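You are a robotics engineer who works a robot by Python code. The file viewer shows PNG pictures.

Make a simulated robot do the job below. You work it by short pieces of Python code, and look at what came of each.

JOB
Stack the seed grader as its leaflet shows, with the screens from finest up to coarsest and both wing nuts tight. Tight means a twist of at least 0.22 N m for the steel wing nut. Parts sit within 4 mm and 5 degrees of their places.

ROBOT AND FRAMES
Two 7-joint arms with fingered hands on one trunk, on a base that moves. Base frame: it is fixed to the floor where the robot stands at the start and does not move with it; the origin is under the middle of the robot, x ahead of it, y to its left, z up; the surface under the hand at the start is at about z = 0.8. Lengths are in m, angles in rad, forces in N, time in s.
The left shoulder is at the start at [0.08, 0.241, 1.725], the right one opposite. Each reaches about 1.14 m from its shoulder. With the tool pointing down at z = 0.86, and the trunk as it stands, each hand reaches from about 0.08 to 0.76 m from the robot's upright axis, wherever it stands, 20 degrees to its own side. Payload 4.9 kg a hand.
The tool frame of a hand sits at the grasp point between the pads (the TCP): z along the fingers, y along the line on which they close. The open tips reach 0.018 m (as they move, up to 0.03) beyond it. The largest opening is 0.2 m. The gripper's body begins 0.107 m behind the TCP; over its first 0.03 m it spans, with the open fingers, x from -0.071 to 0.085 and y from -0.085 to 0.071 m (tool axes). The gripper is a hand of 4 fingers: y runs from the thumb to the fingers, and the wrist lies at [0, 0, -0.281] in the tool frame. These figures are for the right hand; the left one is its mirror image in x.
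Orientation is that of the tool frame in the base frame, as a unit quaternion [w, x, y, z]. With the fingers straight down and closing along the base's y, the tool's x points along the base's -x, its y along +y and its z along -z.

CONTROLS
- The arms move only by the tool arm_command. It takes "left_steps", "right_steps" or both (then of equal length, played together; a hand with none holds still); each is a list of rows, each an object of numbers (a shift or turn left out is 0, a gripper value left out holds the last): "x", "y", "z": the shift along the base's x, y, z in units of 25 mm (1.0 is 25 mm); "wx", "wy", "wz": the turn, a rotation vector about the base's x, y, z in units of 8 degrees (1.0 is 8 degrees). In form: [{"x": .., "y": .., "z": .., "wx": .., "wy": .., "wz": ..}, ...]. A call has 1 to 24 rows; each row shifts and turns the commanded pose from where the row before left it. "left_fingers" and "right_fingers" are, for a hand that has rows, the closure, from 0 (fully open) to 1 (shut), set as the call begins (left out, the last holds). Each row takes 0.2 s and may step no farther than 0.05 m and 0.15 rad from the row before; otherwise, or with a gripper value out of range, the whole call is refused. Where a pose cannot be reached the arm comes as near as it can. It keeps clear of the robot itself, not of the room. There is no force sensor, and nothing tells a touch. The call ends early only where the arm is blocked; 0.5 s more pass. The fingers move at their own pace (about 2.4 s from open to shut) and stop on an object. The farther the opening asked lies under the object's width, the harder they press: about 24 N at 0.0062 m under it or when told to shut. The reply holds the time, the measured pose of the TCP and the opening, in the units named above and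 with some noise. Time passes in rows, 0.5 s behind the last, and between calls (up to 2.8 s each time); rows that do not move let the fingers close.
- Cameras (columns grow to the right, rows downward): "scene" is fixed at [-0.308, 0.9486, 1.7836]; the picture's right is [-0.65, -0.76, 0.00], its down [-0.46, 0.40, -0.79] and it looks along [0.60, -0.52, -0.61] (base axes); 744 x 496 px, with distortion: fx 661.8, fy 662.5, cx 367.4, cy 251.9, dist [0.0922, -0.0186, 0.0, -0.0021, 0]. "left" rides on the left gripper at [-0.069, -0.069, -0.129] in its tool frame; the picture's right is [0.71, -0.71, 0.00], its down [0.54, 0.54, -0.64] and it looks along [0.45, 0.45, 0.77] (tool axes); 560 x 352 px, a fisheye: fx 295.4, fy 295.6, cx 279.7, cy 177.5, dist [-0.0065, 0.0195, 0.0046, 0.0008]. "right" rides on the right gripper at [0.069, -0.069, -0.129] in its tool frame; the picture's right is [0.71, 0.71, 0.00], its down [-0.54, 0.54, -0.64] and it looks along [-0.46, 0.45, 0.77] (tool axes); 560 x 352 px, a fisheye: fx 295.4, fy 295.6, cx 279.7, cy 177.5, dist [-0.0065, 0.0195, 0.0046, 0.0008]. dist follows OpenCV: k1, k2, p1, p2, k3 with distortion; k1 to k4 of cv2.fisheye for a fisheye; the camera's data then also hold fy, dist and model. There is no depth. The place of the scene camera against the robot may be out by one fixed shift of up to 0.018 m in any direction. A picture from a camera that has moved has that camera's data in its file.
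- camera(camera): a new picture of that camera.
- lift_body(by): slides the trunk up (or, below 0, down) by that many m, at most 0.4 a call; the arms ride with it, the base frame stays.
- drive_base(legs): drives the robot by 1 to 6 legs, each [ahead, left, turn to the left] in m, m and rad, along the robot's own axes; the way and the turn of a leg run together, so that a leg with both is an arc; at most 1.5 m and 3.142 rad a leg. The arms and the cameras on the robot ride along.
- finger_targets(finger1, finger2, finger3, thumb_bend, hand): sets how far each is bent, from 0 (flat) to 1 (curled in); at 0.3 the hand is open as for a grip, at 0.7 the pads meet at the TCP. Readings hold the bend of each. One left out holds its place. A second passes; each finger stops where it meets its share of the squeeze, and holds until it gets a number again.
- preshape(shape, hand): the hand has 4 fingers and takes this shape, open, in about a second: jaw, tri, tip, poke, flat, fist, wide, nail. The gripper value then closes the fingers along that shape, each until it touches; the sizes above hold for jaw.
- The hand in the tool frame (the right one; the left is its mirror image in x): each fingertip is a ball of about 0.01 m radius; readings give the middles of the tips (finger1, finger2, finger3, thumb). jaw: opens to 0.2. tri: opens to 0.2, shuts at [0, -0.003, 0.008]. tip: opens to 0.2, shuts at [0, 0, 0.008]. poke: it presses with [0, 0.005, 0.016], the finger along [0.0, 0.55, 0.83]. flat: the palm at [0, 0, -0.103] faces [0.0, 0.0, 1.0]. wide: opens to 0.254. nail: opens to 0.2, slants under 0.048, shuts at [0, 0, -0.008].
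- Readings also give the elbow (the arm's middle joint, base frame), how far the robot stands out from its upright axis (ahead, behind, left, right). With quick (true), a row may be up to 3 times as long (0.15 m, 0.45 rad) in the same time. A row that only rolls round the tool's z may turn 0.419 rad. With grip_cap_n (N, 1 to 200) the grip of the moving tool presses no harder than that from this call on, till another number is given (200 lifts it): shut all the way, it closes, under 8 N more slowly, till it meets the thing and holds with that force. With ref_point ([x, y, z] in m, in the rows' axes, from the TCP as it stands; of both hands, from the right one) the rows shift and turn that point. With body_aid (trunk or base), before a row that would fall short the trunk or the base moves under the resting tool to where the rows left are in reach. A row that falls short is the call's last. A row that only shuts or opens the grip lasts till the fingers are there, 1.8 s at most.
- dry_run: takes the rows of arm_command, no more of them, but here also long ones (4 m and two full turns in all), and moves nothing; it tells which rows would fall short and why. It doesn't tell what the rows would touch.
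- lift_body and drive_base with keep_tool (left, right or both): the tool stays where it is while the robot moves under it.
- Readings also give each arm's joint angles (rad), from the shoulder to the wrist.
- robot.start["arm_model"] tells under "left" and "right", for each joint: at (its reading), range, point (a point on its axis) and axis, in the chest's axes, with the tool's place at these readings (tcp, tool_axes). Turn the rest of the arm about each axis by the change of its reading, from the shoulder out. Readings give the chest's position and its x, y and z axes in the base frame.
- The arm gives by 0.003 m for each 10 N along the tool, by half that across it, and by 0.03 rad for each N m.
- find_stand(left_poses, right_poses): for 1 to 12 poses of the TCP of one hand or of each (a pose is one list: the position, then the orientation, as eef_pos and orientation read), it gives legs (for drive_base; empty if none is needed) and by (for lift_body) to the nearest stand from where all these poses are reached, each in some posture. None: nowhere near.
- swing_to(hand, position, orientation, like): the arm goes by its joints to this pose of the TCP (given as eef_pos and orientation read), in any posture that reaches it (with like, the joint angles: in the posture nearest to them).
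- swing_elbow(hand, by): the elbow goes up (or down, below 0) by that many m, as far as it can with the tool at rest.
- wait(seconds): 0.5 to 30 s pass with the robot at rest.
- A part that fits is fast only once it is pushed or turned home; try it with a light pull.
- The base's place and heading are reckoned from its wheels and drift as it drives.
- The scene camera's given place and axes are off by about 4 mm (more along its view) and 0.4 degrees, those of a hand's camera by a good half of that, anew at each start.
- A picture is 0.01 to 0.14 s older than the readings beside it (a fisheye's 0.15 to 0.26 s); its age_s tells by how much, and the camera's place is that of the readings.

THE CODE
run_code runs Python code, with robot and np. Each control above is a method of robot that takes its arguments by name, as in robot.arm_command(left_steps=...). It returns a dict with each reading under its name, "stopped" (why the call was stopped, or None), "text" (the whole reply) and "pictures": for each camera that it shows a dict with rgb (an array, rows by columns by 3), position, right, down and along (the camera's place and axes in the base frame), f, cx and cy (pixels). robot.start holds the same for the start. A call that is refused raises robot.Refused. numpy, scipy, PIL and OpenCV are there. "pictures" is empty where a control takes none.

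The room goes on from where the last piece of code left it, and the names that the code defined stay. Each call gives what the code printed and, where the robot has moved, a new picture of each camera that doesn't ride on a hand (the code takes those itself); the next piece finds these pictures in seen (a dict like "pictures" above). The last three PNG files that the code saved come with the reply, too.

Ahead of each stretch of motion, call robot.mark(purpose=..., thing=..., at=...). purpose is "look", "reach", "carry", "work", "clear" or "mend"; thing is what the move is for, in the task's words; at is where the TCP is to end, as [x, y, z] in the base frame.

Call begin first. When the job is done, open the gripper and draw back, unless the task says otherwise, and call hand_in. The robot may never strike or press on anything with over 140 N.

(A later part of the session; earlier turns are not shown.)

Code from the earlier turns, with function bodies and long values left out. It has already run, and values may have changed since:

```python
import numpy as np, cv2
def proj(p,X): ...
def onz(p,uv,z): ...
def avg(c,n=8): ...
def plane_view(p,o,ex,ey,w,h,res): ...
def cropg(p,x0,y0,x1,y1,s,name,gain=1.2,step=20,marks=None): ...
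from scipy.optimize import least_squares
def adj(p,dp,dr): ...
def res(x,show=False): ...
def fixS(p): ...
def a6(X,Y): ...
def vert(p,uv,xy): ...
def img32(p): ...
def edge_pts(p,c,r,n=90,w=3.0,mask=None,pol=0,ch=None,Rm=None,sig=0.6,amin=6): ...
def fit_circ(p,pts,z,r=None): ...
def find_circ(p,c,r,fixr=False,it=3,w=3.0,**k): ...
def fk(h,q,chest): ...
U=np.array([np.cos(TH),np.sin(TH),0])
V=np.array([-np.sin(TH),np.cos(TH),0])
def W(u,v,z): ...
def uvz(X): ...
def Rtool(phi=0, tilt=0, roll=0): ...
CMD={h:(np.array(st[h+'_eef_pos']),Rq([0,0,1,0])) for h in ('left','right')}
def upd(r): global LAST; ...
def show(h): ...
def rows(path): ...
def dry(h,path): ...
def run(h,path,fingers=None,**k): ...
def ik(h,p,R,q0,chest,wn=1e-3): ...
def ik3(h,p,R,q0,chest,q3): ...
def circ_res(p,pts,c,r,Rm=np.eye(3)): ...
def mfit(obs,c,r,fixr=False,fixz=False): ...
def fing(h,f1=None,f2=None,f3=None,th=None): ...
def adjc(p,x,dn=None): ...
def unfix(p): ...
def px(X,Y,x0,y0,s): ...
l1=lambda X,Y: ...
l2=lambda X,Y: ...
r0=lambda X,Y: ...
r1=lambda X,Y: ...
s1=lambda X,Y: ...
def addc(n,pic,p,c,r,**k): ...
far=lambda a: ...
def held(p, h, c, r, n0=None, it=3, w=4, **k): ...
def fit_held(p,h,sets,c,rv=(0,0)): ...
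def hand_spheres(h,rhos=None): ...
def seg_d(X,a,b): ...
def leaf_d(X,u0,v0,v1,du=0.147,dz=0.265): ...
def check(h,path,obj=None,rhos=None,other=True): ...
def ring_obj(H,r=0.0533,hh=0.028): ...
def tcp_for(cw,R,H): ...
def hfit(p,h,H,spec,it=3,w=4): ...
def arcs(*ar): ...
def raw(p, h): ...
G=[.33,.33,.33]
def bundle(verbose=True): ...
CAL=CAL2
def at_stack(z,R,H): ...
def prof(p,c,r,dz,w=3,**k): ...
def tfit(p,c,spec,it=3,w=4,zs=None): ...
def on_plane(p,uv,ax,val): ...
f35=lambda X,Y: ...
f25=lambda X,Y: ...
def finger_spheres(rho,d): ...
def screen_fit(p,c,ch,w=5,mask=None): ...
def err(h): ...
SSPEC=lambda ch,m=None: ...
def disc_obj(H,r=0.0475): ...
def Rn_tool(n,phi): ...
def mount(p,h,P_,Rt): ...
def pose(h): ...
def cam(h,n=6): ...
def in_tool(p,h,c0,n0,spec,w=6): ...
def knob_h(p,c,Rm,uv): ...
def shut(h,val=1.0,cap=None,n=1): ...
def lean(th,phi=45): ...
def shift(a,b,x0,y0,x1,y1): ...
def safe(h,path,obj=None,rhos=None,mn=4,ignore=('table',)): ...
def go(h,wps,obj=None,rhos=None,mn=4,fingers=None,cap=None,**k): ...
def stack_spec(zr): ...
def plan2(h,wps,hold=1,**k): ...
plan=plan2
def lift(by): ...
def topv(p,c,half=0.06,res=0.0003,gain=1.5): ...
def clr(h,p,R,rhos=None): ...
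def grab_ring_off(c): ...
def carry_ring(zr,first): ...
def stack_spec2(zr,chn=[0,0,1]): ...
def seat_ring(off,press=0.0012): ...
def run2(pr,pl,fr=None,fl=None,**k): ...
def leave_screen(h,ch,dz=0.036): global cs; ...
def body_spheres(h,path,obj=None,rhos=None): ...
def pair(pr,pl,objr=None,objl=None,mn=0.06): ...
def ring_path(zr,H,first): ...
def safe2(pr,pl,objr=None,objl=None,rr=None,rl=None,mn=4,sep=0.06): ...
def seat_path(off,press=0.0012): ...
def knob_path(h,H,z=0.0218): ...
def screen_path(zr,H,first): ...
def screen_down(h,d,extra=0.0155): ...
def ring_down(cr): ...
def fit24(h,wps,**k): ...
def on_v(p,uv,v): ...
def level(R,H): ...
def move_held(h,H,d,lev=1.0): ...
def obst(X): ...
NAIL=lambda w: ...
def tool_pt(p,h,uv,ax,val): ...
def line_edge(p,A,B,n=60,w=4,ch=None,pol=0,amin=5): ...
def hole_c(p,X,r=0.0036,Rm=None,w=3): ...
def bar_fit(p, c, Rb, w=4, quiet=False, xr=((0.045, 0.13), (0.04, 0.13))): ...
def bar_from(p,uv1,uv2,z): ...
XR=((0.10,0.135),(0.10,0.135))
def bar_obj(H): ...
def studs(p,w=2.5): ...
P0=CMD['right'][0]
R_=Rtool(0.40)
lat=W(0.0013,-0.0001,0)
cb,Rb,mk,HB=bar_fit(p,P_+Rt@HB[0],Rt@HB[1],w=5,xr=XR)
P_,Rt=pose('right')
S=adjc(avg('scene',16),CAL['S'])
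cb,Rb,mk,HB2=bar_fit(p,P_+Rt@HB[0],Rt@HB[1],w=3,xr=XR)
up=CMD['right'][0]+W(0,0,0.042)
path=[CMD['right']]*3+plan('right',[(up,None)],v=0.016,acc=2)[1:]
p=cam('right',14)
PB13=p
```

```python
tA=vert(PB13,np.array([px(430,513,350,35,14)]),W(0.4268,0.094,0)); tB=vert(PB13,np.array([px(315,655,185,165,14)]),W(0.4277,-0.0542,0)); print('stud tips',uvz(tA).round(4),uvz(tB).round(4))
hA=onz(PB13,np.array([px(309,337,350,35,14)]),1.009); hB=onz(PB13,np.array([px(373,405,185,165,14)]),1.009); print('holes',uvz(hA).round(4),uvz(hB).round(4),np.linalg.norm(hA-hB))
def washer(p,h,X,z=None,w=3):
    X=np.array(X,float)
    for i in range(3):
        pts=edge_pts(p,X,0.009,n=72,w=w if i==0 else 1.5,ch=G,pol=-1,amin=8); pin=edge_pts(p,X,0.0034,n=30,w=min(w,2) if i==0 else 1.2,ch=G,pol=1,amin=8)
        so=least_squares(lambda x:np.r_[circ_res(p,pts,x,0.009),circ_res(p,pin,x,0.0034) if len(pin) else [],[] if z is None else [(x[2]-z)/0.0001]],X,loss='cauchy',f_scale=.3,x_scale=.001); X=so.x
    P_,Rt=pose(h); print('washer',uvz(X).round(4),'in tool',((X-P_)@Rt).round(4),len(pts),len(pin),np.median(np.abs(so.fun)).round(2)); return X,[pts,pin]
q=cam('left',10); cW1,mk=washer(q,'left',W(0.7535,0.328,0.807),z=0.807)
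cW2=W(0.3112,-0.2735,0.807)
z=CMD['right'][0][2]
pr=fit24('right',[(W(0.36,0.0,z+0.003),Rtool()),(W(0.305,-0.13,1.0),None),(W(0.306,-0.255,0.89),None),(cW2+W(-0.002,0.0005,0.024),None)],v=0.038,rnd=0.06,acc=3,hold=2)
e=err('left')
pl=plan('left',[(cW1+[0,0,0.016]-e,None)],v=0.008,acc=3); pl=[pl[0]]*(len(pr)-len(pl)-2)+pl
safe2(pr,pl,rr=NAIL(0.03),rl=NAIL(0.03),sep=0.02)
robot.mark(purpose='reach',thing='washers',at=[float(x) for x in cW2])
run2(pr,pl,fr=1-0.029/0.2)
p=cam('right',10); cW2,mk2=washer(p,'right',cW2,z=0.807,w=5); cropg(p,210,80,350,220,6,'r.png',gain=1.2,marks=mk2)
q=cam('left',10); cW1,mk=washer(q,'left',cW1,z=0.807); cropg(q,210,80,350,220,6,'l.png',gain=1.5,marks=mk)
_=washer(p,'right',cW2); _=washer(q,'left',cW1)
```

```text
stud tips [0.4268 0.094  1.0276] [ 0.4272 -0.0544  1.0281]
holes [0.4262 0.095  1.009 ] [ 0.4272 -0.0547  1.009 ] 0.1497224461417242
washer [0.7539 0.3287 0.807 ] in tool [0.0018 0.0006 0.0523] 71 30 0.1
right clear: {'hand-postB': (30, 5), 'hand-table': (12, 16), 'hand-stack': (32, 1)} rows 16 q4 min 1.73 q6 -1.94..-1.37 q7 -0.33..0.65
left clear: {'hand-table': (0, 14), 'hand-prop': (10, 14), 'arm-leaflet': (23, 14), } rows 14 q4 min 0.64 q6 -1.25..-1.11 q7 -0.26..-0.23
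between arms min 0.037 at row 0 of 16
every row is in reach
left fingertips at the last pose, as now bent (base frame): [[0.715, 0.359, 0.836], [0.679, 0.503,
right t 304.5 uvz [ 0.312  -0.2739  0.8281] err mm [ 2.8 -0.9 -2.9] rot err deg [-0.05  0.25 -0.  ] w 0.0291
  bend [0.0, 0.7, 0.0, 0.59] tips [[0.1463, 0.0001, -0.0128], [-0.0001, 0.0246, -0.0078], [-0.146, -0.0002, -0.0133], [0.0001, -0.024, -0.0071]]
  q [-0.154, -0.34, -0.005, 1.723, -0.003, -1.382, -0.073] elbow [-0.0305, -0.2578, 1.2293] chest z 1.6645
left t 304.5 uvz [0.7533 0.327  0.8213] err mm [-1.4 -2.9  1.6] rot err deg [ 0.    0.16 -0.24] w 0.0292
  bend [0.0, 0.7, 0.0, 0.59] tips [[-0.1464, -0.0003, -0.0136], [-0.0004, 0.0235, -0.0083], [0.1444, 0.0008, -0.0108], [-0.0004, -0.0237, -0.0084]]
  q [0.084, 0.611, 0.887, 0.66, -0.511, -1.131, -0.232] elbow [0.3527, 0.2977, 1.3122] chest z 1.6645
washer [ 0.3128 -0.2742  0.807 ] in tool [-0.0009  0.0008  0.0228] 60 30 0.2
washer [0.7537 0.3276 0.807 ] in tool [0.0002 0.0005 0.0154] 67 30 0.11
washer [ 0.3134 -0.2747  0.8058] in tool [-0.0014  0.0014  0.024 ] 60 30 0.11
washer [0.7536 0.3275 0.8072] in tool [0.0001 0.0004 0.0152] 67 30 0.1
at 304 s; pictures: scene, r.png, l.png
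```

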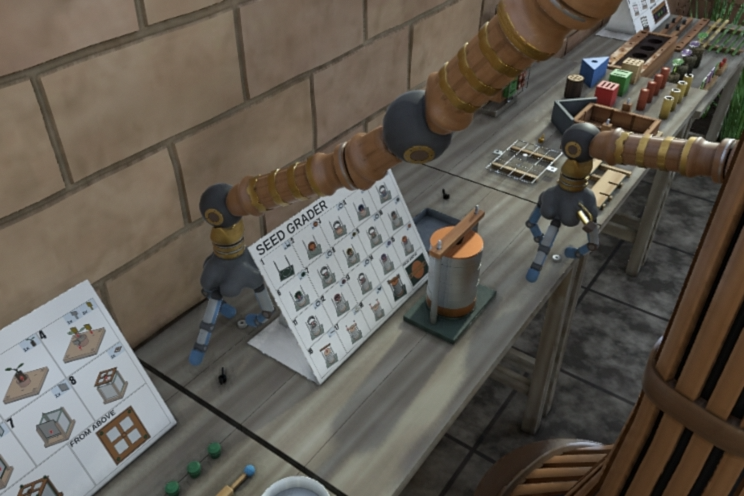

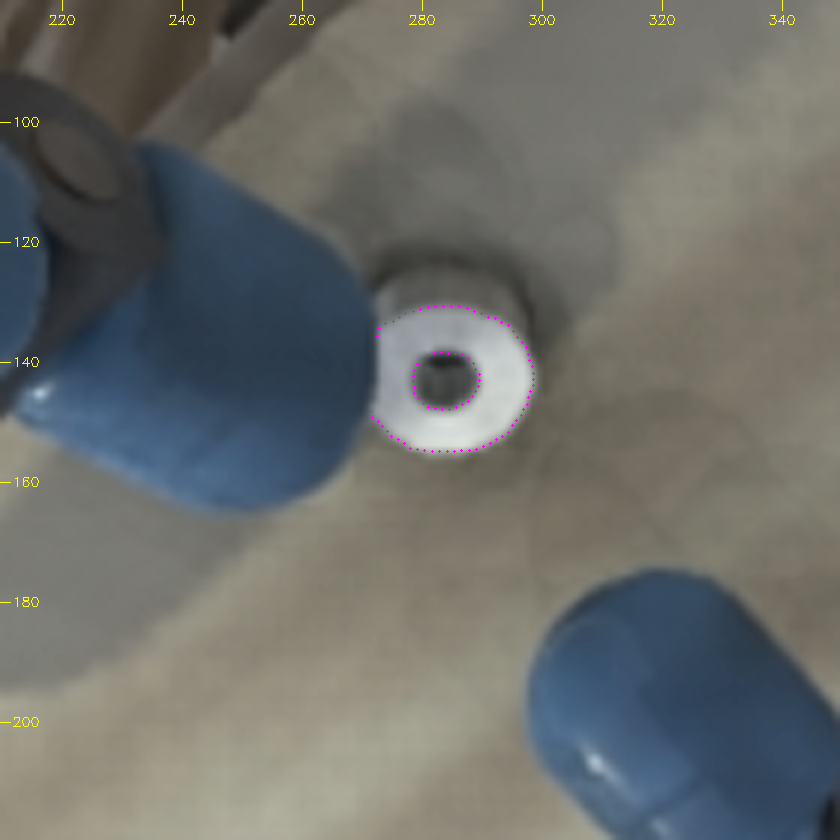

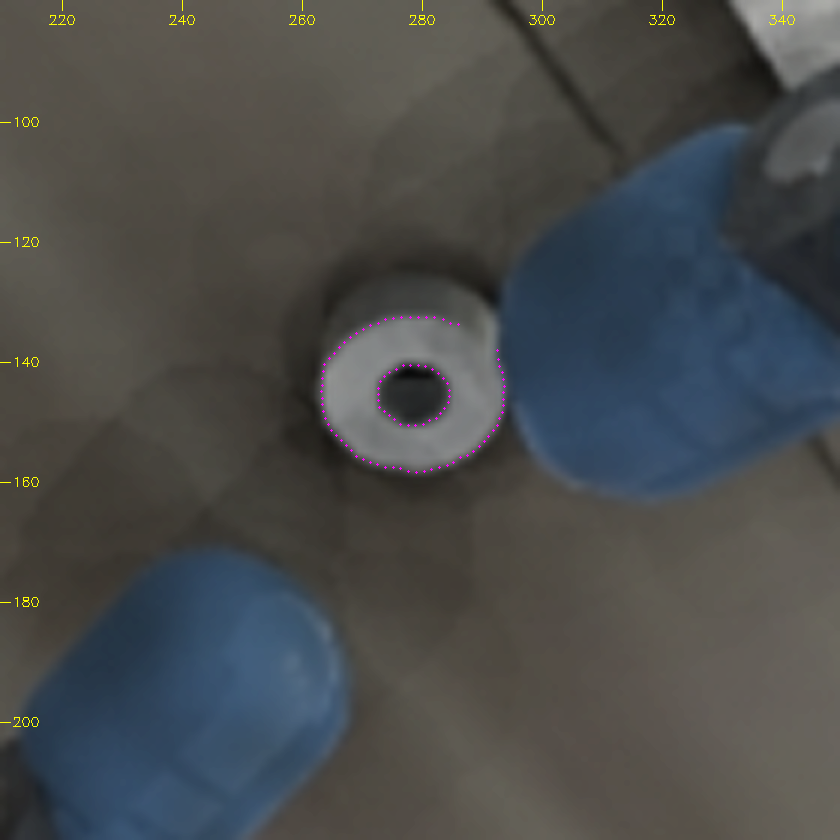

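```python
def down_to(h,X,zt):
    P_,Rt=pose(h); d=(X-P_)@Rt; return plan(h,[(CMD[h][0]+Rt@(d-[0,0,zt]),None)],v=0.007,acc=3)
A0=cam('right',6); A1=cam('left',6)
pr=down_to('right',cW2,-0.0032); pl=down_to('left',cW1,-0.0038)
run2(pr,pl)
p=cam('right',10); cW2,mk2=washer(p,'right',cW2,z=0.8075,w=4); cropg(p,210,90,350,230,6,'r.png',gain=1.2,marks=mk2)
q=cam('left',10); cW1,mk=washer(q,'left',cW1,z=0.8075); cropg(q,210,90,350,230,6,'l.png',gain=1.5,marks=mk)
print('right thumb',shift(A0,p,215,105,262,168),'f2',shift(A0,p,305,185,350,235))
print('left thumb',shift(A1,q,302,100,345,165),'f2',shift(A1,q,212,185,258,235))
```

```text
right t 306.1 uvz [ 0.311  -0.2759  0.8033] err mm [ 1.1 -2.  -1.7] rot err deg [-0.05  0.25 -0.  ] w 0.0291
  bend [0.0, 0.7, 0.0, 0.59] tips [[0.1463, 0.0001, -0.0128], [-0.0001, 0.0246, -0.0078], [-0.146, -0.0002, -0.0133], [0.0001, -0.024, -0.0071]]
  q [-0.152, -0.321, -0.002, 1.644, -0.002, -1.323, -0.079] elbow [-0.021, -0.2557, 1.2267] chest z 1.6645
left t 306.1 uvz [0.7548 0.3281 0.8018] err mm [-0.3 -2.1  1.3] rot err deg [ 0.    0.16 -0.24] w 0.0292
  bend [0.0, 0.7, 0.0, 0.59] tips [[-0.1464, -0.0003, -0.0136], [-0.0004, 0.0235, -0.0083], [0.1444, 0.0008, -0.0108], [-0.0004, -0.0237, -0.0084]]
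  q [0.183, 0.663, 0.85, 0.469, -0.571, -1.026, -0.188] elbow [0.3633, 0.3271, 1.3307] chest z 1.6645
washer [ 0.3121 -0.2739  0.8075] in tool [ 0.0016 -0.     -0.0034] 70 30 0.11
washer [0.7529 0.3266 0.8075] in tool [-0.0006 -0.0025 -0.0049] 72 30 0.1
right thumb (np.float64(-1.12), np.float64(-4.0), 0.79) f2 (np.float64(0.25), np.float64(0.12), 0.72)
left thumb (np.float64(0.75), np.float64(0.12), 0.61) f2 (np.float64(-0.5), np.float64(0.38), 0.75)
at 306 s; pictures: scene, r.png, l.png
```

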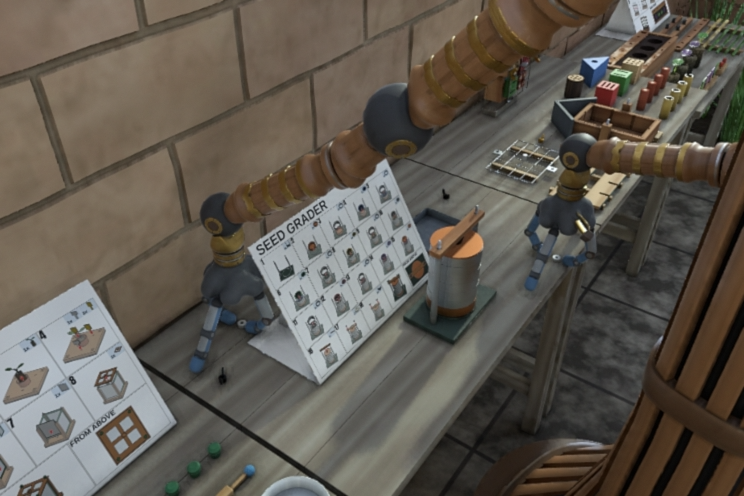

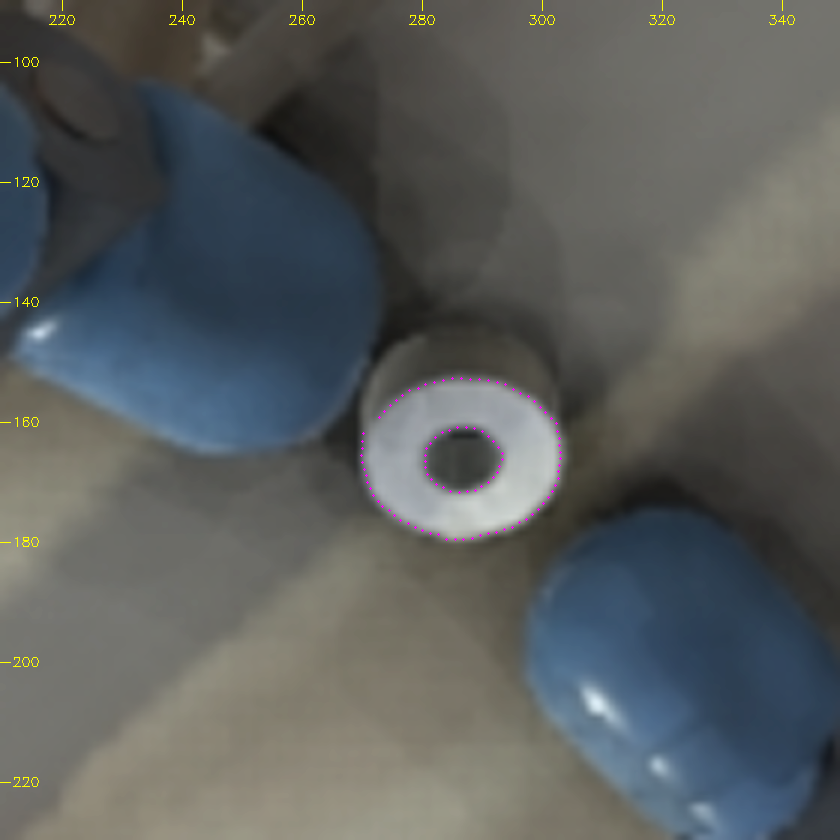

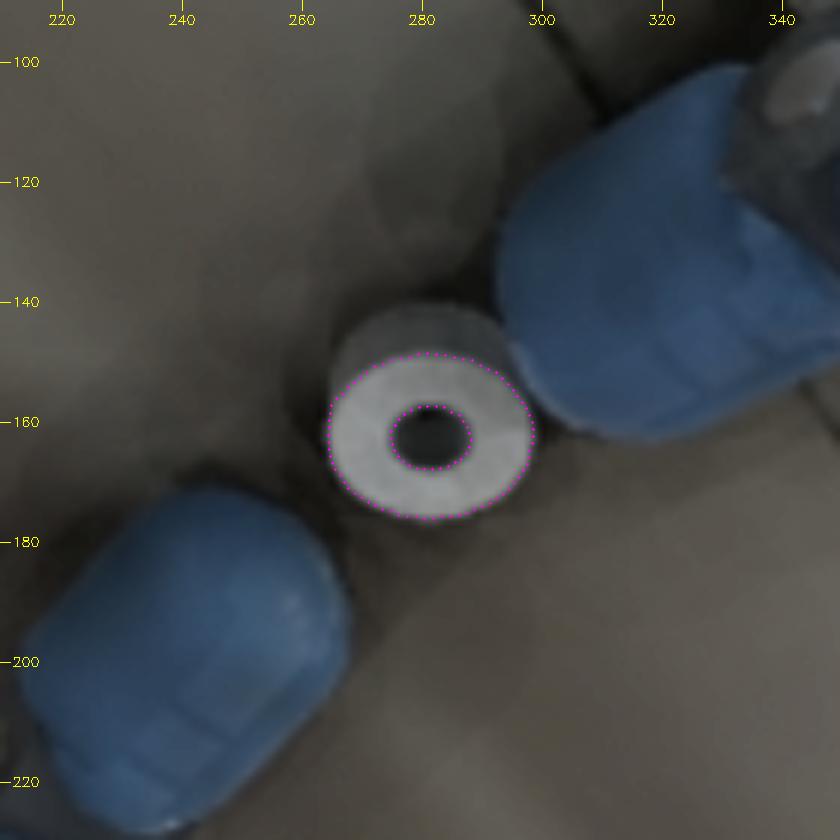

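```python
X2,_=washer(p,'right',cW2); X1,_=washer(q,'left',cW1)
dr=W(0.0,0.0015,-0.0015); dl=pose('left')[1]@np.array([-0.0003,-0.0015,0.0012])
pr=plan('right',[(CMD['right'][0]+dr,None)],n=2,hold=0); pl=plan('left',[(CMD['left'][0]+dl,None)],n=2,hold=0)
run2(pr,pl)
p=cam('right',10); X2,mk2=washer(p,'right',X2); q=cam('left',10); X1,mk=washer(q,'left',X1)
cropg(p,210,90,350,230,5,'r.png',gain=1.2,marks=mk2); cropg(q,210,90,350,230,5,'l.png',gain=1.5,marks=mk)
```

```text
washer [ 0.3125 -0.2742  0.8068] in tool [ 0.0013  0.0003 -0.0028] 70 30 0.11
washer [0.7532 0.327  0.8069] in tool [-0.0003 -0.0022 -0.0043] 72 30 0.1
right t 306.8 uvz [ 0.3098 -0.2745  0.8022] err mm [-0.1 -2.1 -1.3] rot err deg [-0.05  0.25 -0.  ] w 0.0291
  bend [0.0, 0.7, 0.0, 0.59] tips [[0.1463, 0.0001, -0.0128], [-0.0001, 0.0246, -0.0078], [-0.146, -0.0002, -0.0133], [0.0001, -0.024, -0.0071]]
  q [-0.154, -0.323, -0.005, 1.641, -0.003, -1.318, -0.075] elbow [-0.0218, -0.2552, 1.2246] chest z 1.6646
left t 306.8 uvz [0.7529 0.3278 0.8017] err mm [-0.8 -1.9  2.4] rot err deg [ 0.    0.16 -0.24] w 0.0293
  bend [0.0, 0.7, 0.0, 0.59] tips [[-0.1464, -0.0003, -0.0136], [-0.0004, 0.0235, -0.0083], [0.1444, 0.0008, -0.0108], [-0.0004, -0.0237, -0.0084]]
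  q [0.173, 0.654, 0.853, 0.485, -0.564, -1.03, -0.194] elbow [0.364, 0.3218, 1.3233] chest z 1.6646
washer [ 0.311  -0.2737  0.8075] in tool [ 0.0006  0.0006 -0.0048] 72 30 0.11
washer [0.7529 0.3267 0.8076] in tool [-0.0006 -0.0004 -0.0056] 69 30 0.11
at 307 s; pictures: scene, r.png, l.png
```

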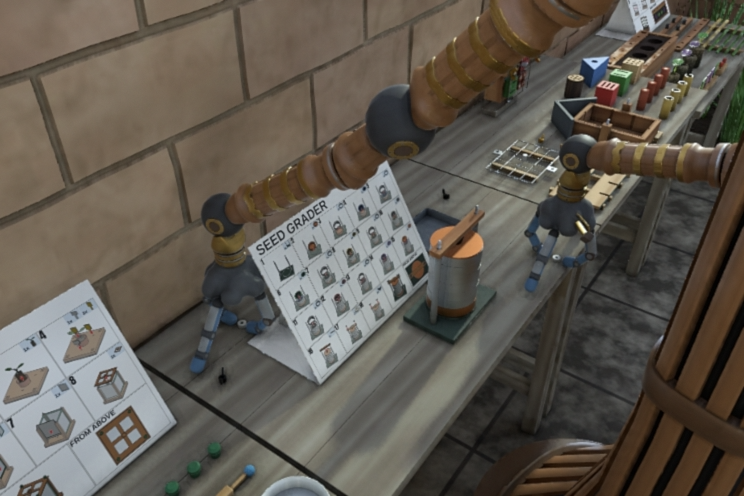

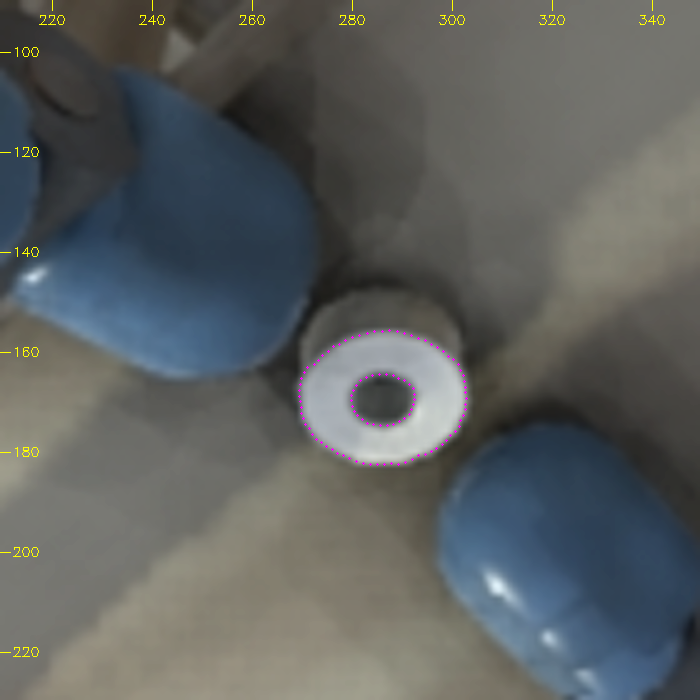

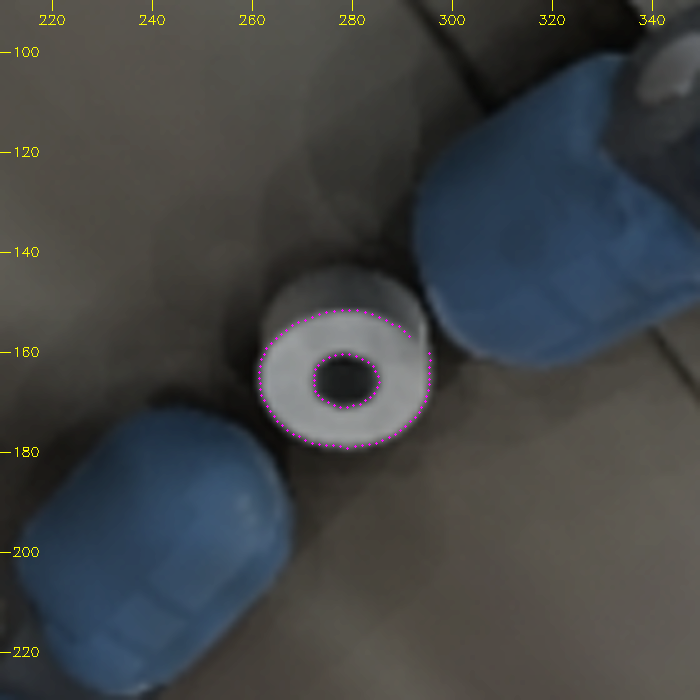

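```python
B0,B1=p,q
pr=plan('right',[(CMD['right'][0]+[0,0,-0.0018],None)],n=1,hold=0); pl=plan('left',[(CMD['left'][0]+[0,0,-0.0015],None)],n=1,hold=0)
run2(pr,pl)
p=cam('right',10); X2,mk2=washer(p,'right',X2); q=cam('left',10); X1,mk=washer(q,'left',X1)
print('right thumb',shift(B0,p,215,105,268,168),'f2',shift(B0,p,300,185,350,235))
print('left thumb',shift(B1,q,298,100,345,165),'f2',shift(B1,q,212,180,262,235))
```

```text
right t 307.4 uvz [ 0.3116 -0.2726  0.802 ] err mm [ 1.7 -0.2  0.3] rot err deg [-0.07  0.09 -0.  ] w 0.0292
  bend [0.0, 0.7, 0.0, 0.59] tips [[0.1463, 0.0001, -0.0128], [-0.0001, 0.0237, -0.0069], [-0.146, -0.0002, -0.0133], [0.0001, -0.024, -0.0071]]
  q [-0.154, -0.319, -0.005, 1.635, -0.003, -1.316, -0.075] elbow [-0.024, -0.2526, 1.2266] chest z 1.666
left t 307.4 uvz [0.7528 0.3267 0.8007] err mm [-0.8 -3.   2.9] rot err deg [-0.08  0.08 -0.24] w 0.0292
  bend [0.0, 0.71, 0.0, 0.59] tips [[-0.1464, -0.0003, -0.0136], [0.0, 0.0226, -0.0088], [0.1444, 0.0008, -0.0108], [-0.0004, -0.0237, -0.0084]]
  q [0.183, 0.661, 0.85, 0.468, -0.571, -1.021, -0.187] elbow [0.364, 0.3237, 1.3288] chest z 1.666
washer [ 0.3125 -0.2732  0.8077] in tool [ 0.0001  0.001  -0.0053] 72 30 0.1
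washer [0.7524 0.3258 0.8083] in tool [-0.0004 -0.0014 -0.0066] 72 30 0.11
right thumb (np.float64(0.12), np.float64(0.0), 1.0) f2 (np.float64(-0.25), np.float64(0.0), 1.0)
left thumb (np.float64(0.25), np.float64(0.25), 0.97) f2 (np.float64(1.0), np.float64(0.25), 0.98)
at 307 s; pictures: scene
```

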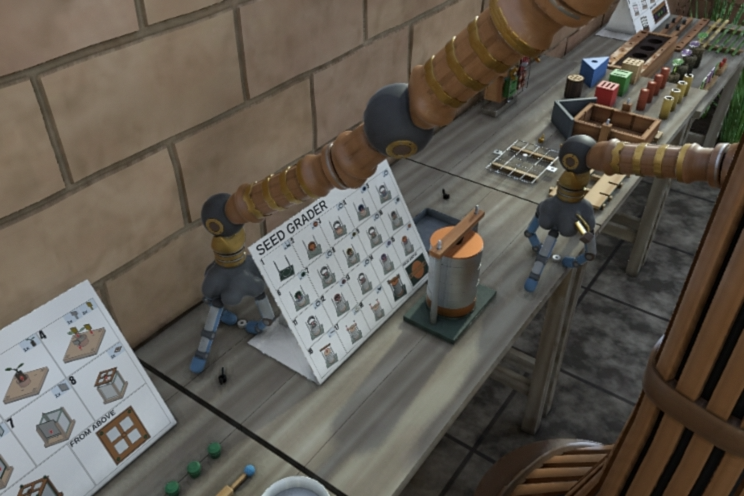

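```python
robot.mark(purpose='carry',thing='washers',at=[float(x) for x in W(0.4277,-0.0542,1.015)])
mk_=lambda h:[CMD[h]]*3+[(CMD[h][0]+W(0,0,dz),CMD[h][1]) for dz in (0.003,0.010,0.018,0.024,0.026)]
run2(mk_('right'),mk_('left'),fr=1.0,fl=1.0,grip_cap_n=5)
p=cam('right',10); q=cam('left',10)
cropg(p,210,90,350,230,6,'r.png',gain=1.2); cropg(q,210,90,350,230,6,'l.png',gain=1.5)
```

```text
right t 309.3 uvz [ 0.3106 -0.2732  0.8257] err mm [ 0.7 -0.8 -2. ] rot err deg [-0.07  0.09 -0.  ] w 0.013
  bend [0.19, 0.73, 0.19, 0.62] tips [[0.1247, 0.0003, 0.0016], [0.0, 0.0152, -0.0082], [-0.1263, -0.0007, 0.0023], [-0.0007, -0.0164, -0.0078]]
  q [-0.154, -0.337, -0.005, 1.71, -0.003, -1.374, -0.075] elbow [-0.0315, -0.2545, 1.2309] chest z 1.6642
left t 309.3 uvz [0.754  0.3266 0.8265] err mm [ 0.4 -3.1  2.7] rot err deg [ 0.    0.16 -0.24] w 0.0139
  bend [0.2, 0.73, 0.17, 0.62] tips [[-0.123, 0.0003, 0.0021], [0.0, 0.0157, -0.0092], [0.1282, -0.0005, 0.0004], [0.0002, -0.0159, -0.0081]]
  q [0.072, 0.6, 0.88, 0.691, -0.496, -1.154, -0.236] elbow [0.3533, 0.292, 1.3105] chest z 1.6642
at 309 s; pictures: scene, r.png, l.png
```

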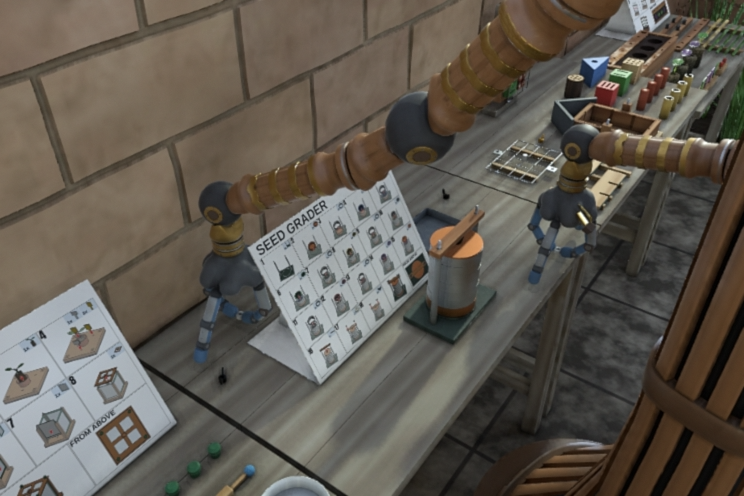

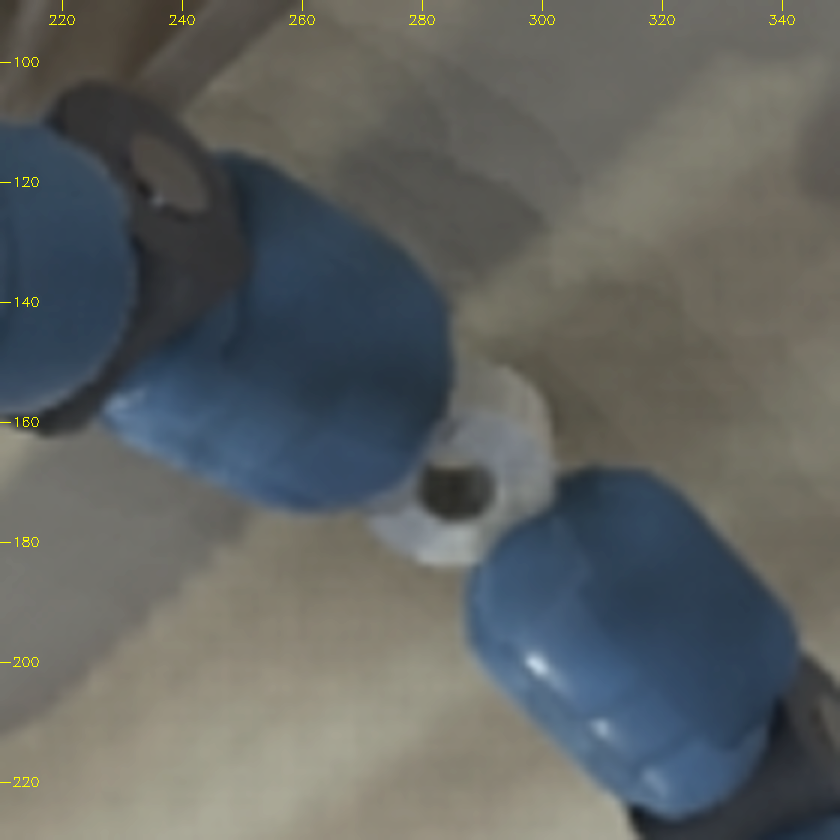

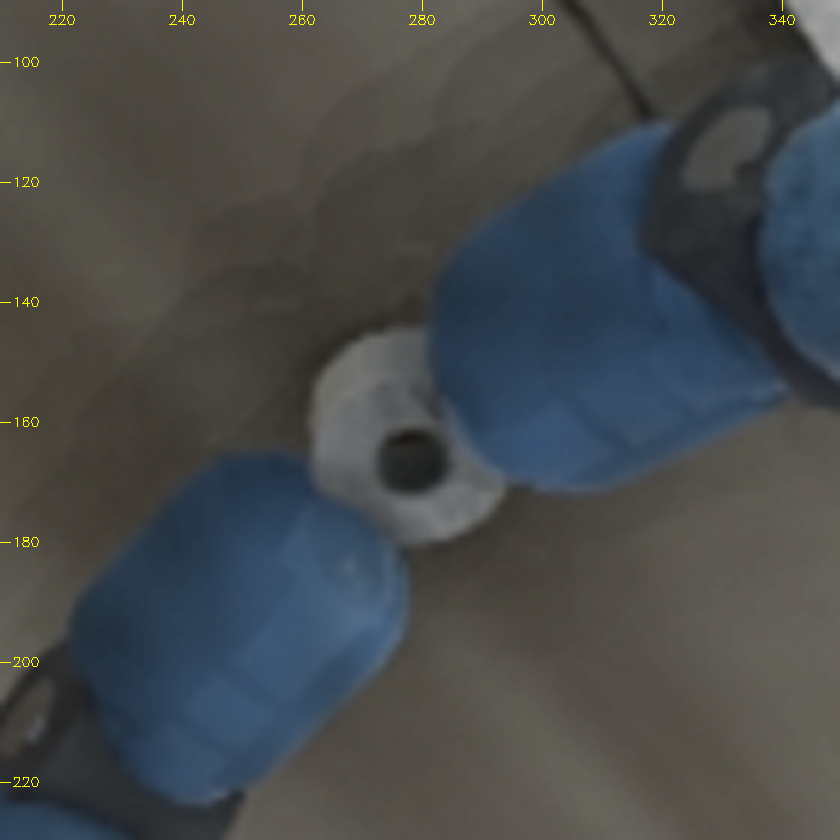

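```python
def whole(p,h,Xt,r=0.0034):
    P_,Rt=pose(h); X=P_+Rt@Xt
    for i in range(3):
        pts=edge_pts(p,X,r,n=36,w=3 if i==0 else 1.3,ch=G,pol=1,amin=5,Rm=Rt@np.diag([1,-1,-1]))
        so=least_squares(lambda x:circ_res(p,pts,X+Rt[:,:2]@x,r,Rt@np.diag([1,-1,-1])),[0,0],loss='cauchy',f_scale=.3,x_scale=.001); X=X+Rt[:,:2]@so.x
    print('hole',uvz(X).round(4),'in tool',((X-P_)@Rt).round(4),len(pts)); return X,(X-P_)@Rt,pts
_,WR,_=whole(p,'right',tool_pt(p,'right',px(457,491,210,90,6),2,-0.0058))
_,WL,_=whole(q,'left',tool_pt(q,'left',px(412,461,210,90,6),2,-0.0064))
TB=W(0.4274,-0.0543,1.028); TA=W(0.4268,0.094,1.028)
R45=Rtool(45); RH=[0.123,0.024,0.123,0.024]
hov=TB+[0,0,0.026]-R45@WR
pr=fit24('right',[(W(0.312,-0.265,0.93),Rtool(8)),(W(0.335,-0.20,1.045),Rtool(30)),(W(0.40,-0.085,1.056),R45),(hov+W(-0.002,0.0005,0.0015),None)],v=0.032,rnd=0.06,acc=4,hold=2)
safe('right',pr,rhos=RH)
robot.mark(purpose='carry',thing='washer',at=[float(x) for x in TB-[0,0,0.016]])
run('right',pr)
p=cam('right',12); PS1=p; XW,WR,pts=whole(p,'right',WR)
cropg(p,240,100,330,200,10,'r.png',gain=1.3,step=10,marks=[pts,(proj(p,[TB,TB-[0,0,0.018]]),(0,255,255))])
```

```text
hole [ 0.3123 -0.2734  0.8319] in tool [ 0.      0.0008 -0.0058] 34
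hole [0.7541 0.3263 0.8339] in tool [-0.0008 -0.0004 -0.0064] 36
clear: {'hand-postB': (8, 15), 'hand-table': (12, 1)} rows 18 q4 min 1.74 q6 -1.97..-1.39 q7 -0.37..-0.08
right t 313.0 uvz [ 0.4267 -0.0581  1.0496] err mm [ 1.8 -3.7 -0.1] rot err deg [-0.1   0.06  0.17] w 0.013
  bend [0.23, 0.73, 0.22, 0.62] tips [[0.1214, -0.0002, 0.0039], [-0.0005, 0.017, -0.0095], [-0.1216, -0.0001, 0.0029], [-0.0007, -0.0164, -0.0078]]
  q [-0.445, 0.012, -0.248, 1.937, 0.0, -1.948, -0.332] elbow [0.1165, -0.2128, 1.2161] chest z 1.6637
hole [ 0.4268 -0.0582  1.0559] in tool [-0.0001 -0.0001 -0.0058] 29
at 313 s; pictures: scene, r.png
```

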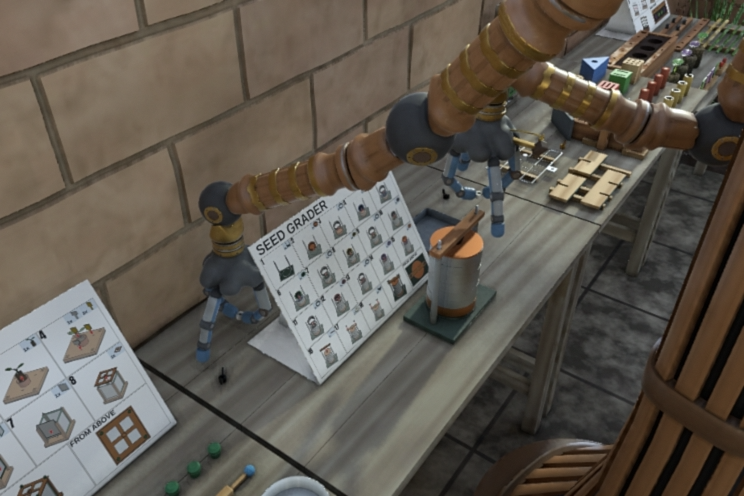

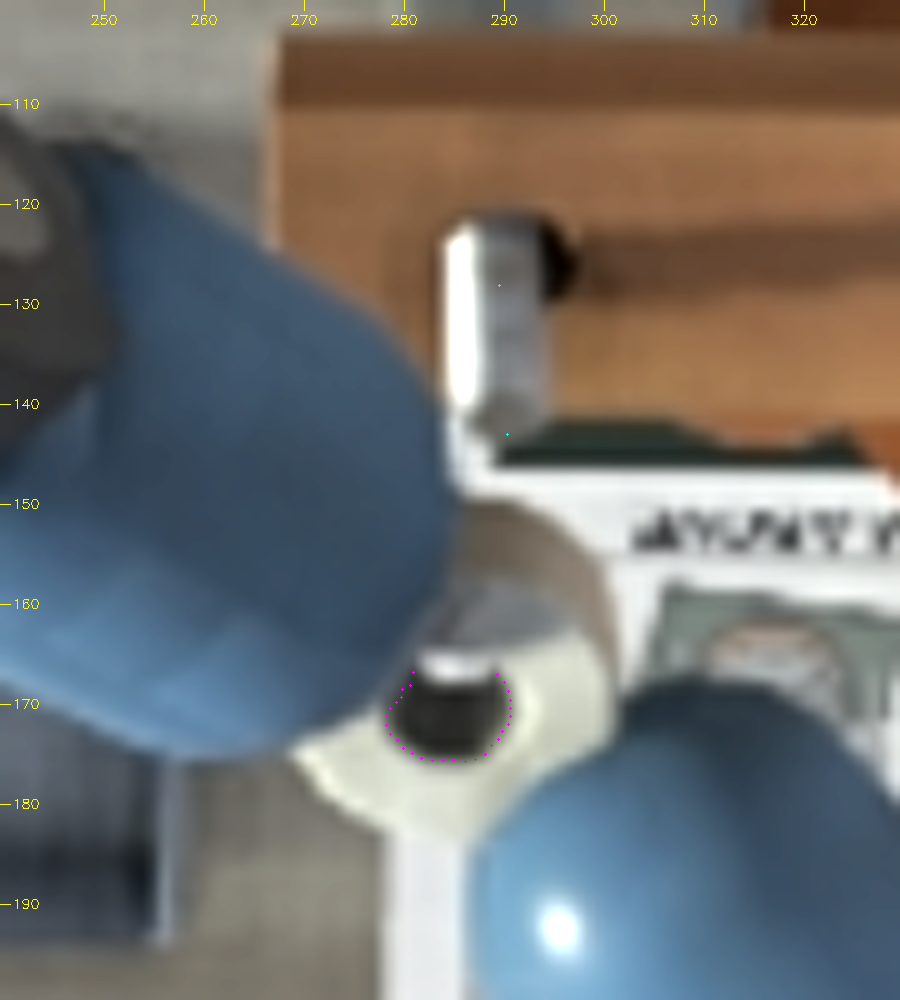

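```python
ZBAR=1.0103
def track(p0,p1,X,u0,u1,v0,v1,z=ZBAR,res=0.0002):
    # shift of static features on the plane z between two pictures, in the pictures' own frames
    x=uvz(X); m=0.005
    A=plane_view(p0,W(x[0]+u0,x[1]+v0,z),V,U,v1-v0,u1-u0,res).astype(np.float32)
    B=plane_view(p1,W(x[0]+u0-m,x[1]+v0-m,z),V,U,v1-v0+2*m,u1-u0+2*m,res).astype(np.float32)
    r=cv2.matchTemplate(B,A,cv2.TM_CCOEFF_NORMED); j,i=np.unravel_index(r.argmax(),r.shape)
    d=W(j*res-m,i*res-m,0); print('track',uvz(d).round(4),round(float(r.max()),2)); return d
TBp=onz(PS1,np.array([px(500,428,240,100,10)]),1.028); print(uvz(TBp))
d=TBp-XW; d[2]+=0.008+0.003; print(uvz(d))
go('right',[(CMD['right'][0]+d*[0.9,0.9,1],None)],v=0.006,acc=2,rhos=RH,mn=-20)
p=cam('right',12); XW,WR,pts=whole(p,'right',WR)
dt=track(PS1,p,TBp,-0.016,-0.004,-0.018,0.012)
print('offset',uvz(TBp+dt-XW).round(4))
cropg(p,240,100,330,200,10,'r.png',gain=1.3,step=10,marks=[pts,(proj(p,[TBp+dt-[0,0,k] for k in np.arange(0,0.0181,0.003)]),(0,255,255))])
```

```text
[ 0.42697322 -0.0547091   1.028     ]
[ 0.00014562  0.00344887 -0.01690166]
clear: {'hand-postB': (11, 5), 'hand-stack': (37, 5)} rows 5 q4 min 1.91 q6 -1.95..-1.91 q7 -0.32..-0.32
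right t 314.3 uvz [ 0.4267 -0.0524  1.032 ] err mm [ 1.7 -1.1 -0.8] rot err deg [-0.06 -0.1   0.17] w 0.0125
  bend [0.23, 0.73, 0.23, 0.62] tips [[0.1214, -0.0002, 0.0039], [0.0004, 0.0152, -0.0086], [-0.1207, -0.0001, 0.0022], [-0.0007, -0.0164, -0.0078]]
  q [-0.447, 0.005, -0.251, 1.901, -0.002, -1.904, -0.326] elbow [0.1129, -0.2147, 1.2187] chest z 1.6637
hole [ 0.4268 -0.0528  1.0386] in tool [ 0.0005  0.0002 -0.0058] 30
track [-0.0018  0.0022  0.    ] 0.52
offset [-0.0016  0.0003 -0.0106]
at 314 s; pictures: scene, r.png
```

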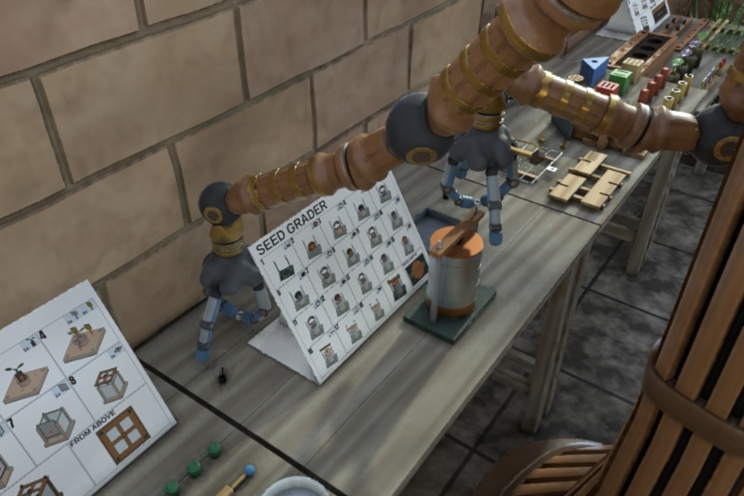

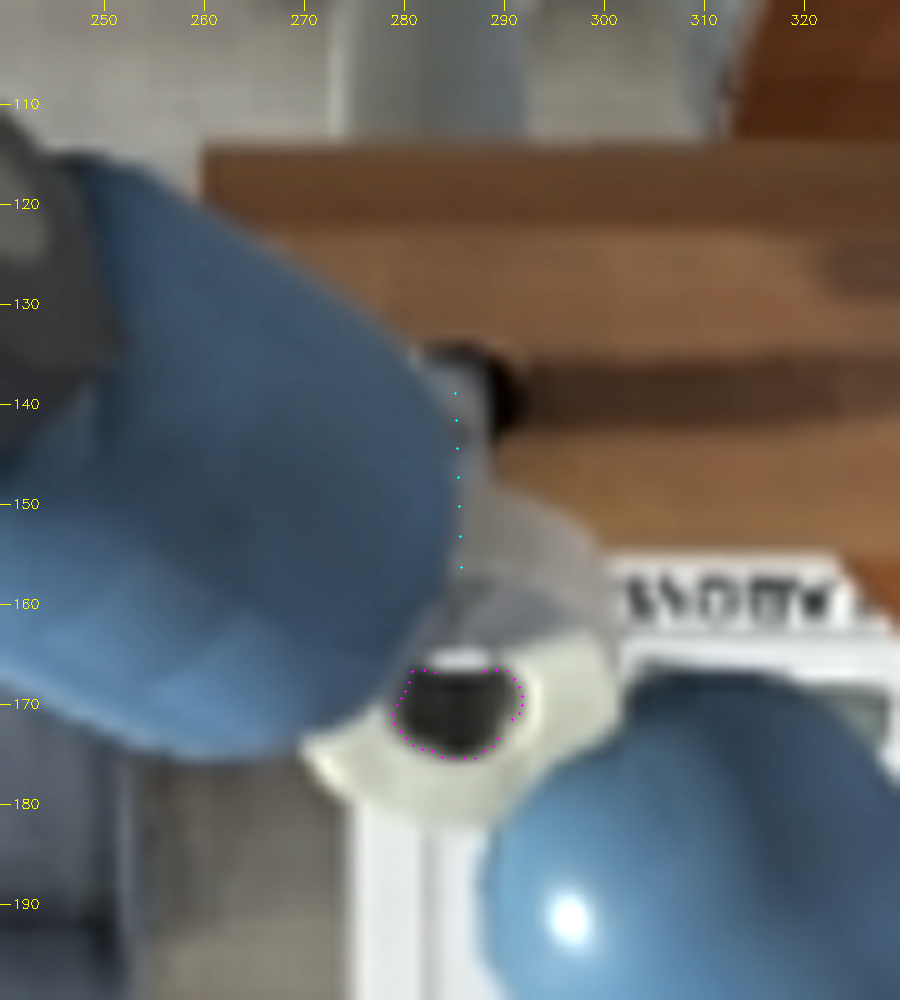

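```python
f=lambda pp,XY,z:uvz(onz(pp,np.array([px(*XY,240,100,10)]),z))
c0_=f(PS1,(279,36),ZBAR-0.012); c1_=f(p,(203,146),ZBAR-0.012); print('corner shift',(c1_-c0_).round(4))
print('top edge u',(f(p,(600,227),ZBAR)-f(PS1,(650,110),ZBAR)).round(4),'far edge u',(f(p,(700,555),ZBAR)-f(PS1,(650,421),ZBAR)).round(4))
print('hole right edge v',(f(p,(524,400),ZBAR)-f(PS1,(579,266),ZBAR)).round(4))
print('TBp',uvz(TBp).round(4),'washer',uvz(XW).round(4))
cropg(p,262,140,310,190,18,'r.png',gain=1.3,step=10); cropg(PS1,262,140,310,190,18,'t.png',gain=1.3,step=10)
```

```text
corner shift [-0.0005  0.0009  0.    ]
top edge u [-0.0008  0.0007  0.    ] far edge u [-0.0009  0.0069  0.    ]
hole right edge v [-0.0003  0.0007  0.    ]
TBp [ 0.427  -0.0547  1.028 ] washer [ 0.4268 -0.0528  1.0386]
at 314 s; pictures: r.png, t.png
```

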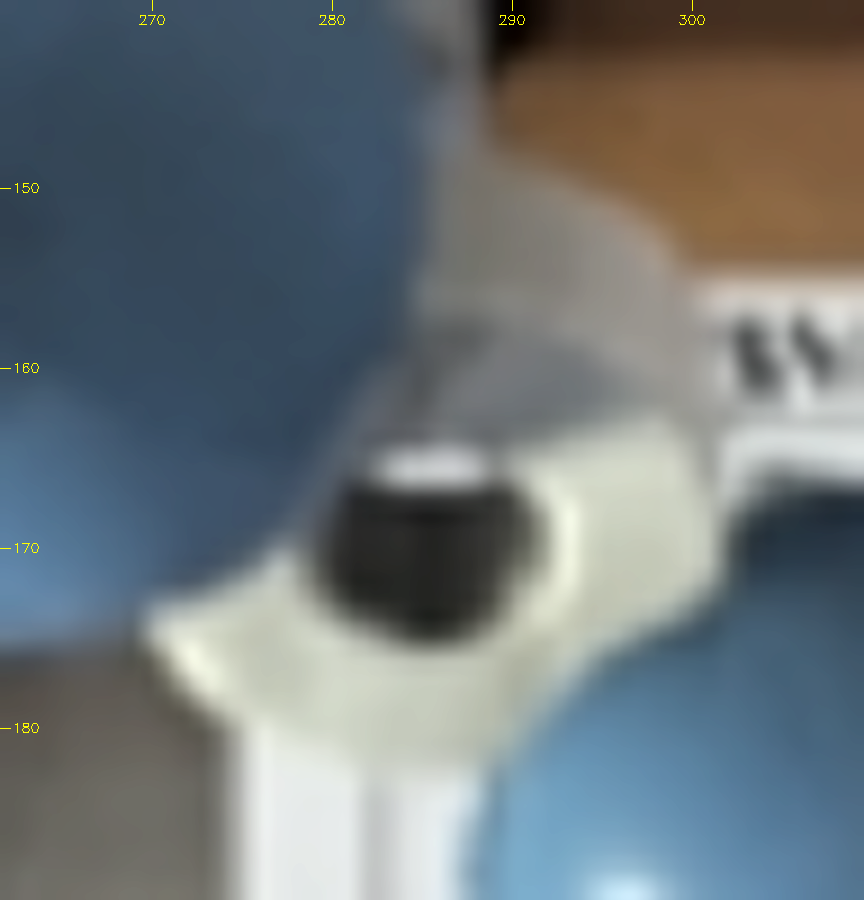

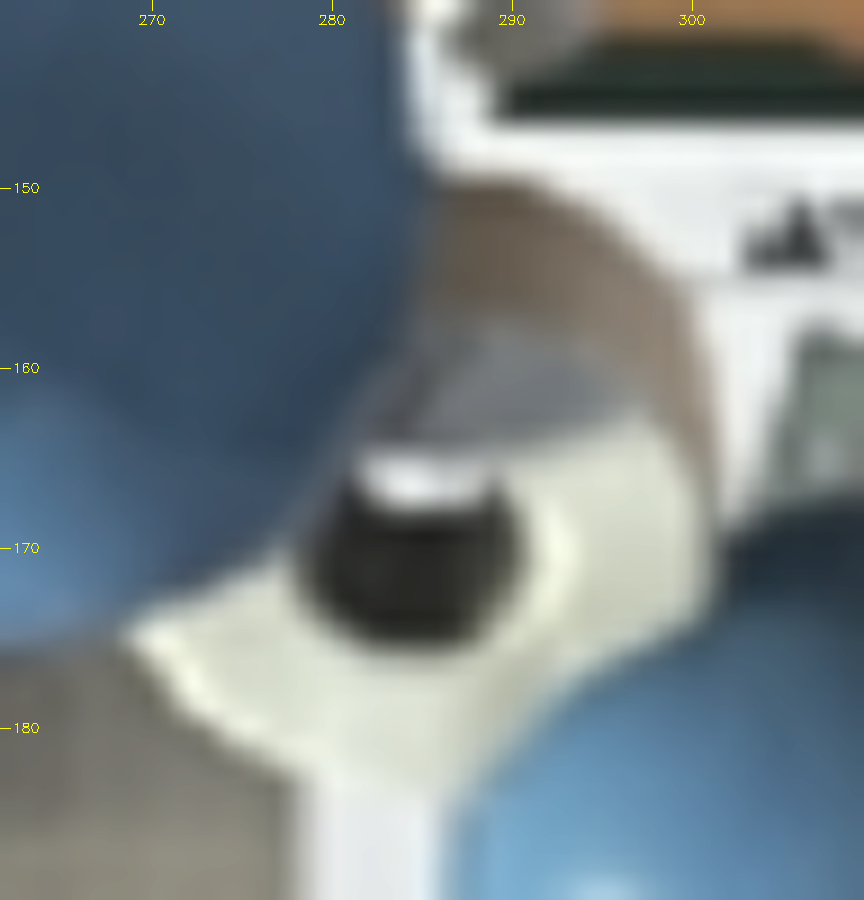

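```python
P0=CMD['right'][0]; lat=W(-0.0003,-0.001,0)
run('right',plan('right',[(P0+lat+[0,0,-0.0008],None),(P0+lat+[0,0,-0.009],None)],v=0.003,rnd=0.0005,acc=2,hold=0))
p=cam('right',12)
cropg(p,240,100,330,200,10,'r.png',gain=1.3,step=10)
```

```text
right t 315.8 uvz [ 0.4272 -0.0535  1.0216] err mm [ 2.5 -1.2 -2.2] rot err deg [-0.06 -0.1   0.17] w 0.0125
  bend [0.23, 0.73, 0.23, 0.62] tips [[0.1214, -0.0002, 0.0039], [0.0004, 0.0152, -0.0086], [-0.1207, -0.0001, 0.0022], [-0.0007, -0.0164, -0.0078]]
  q [-0.445, 0.002, -0.25, 1.88, -0.002, -1.88, -0.33] elbow [0.1128, -0.2149, 1.2171] chest z 1.6637
at 316 s; pictures: scene, r.png
```

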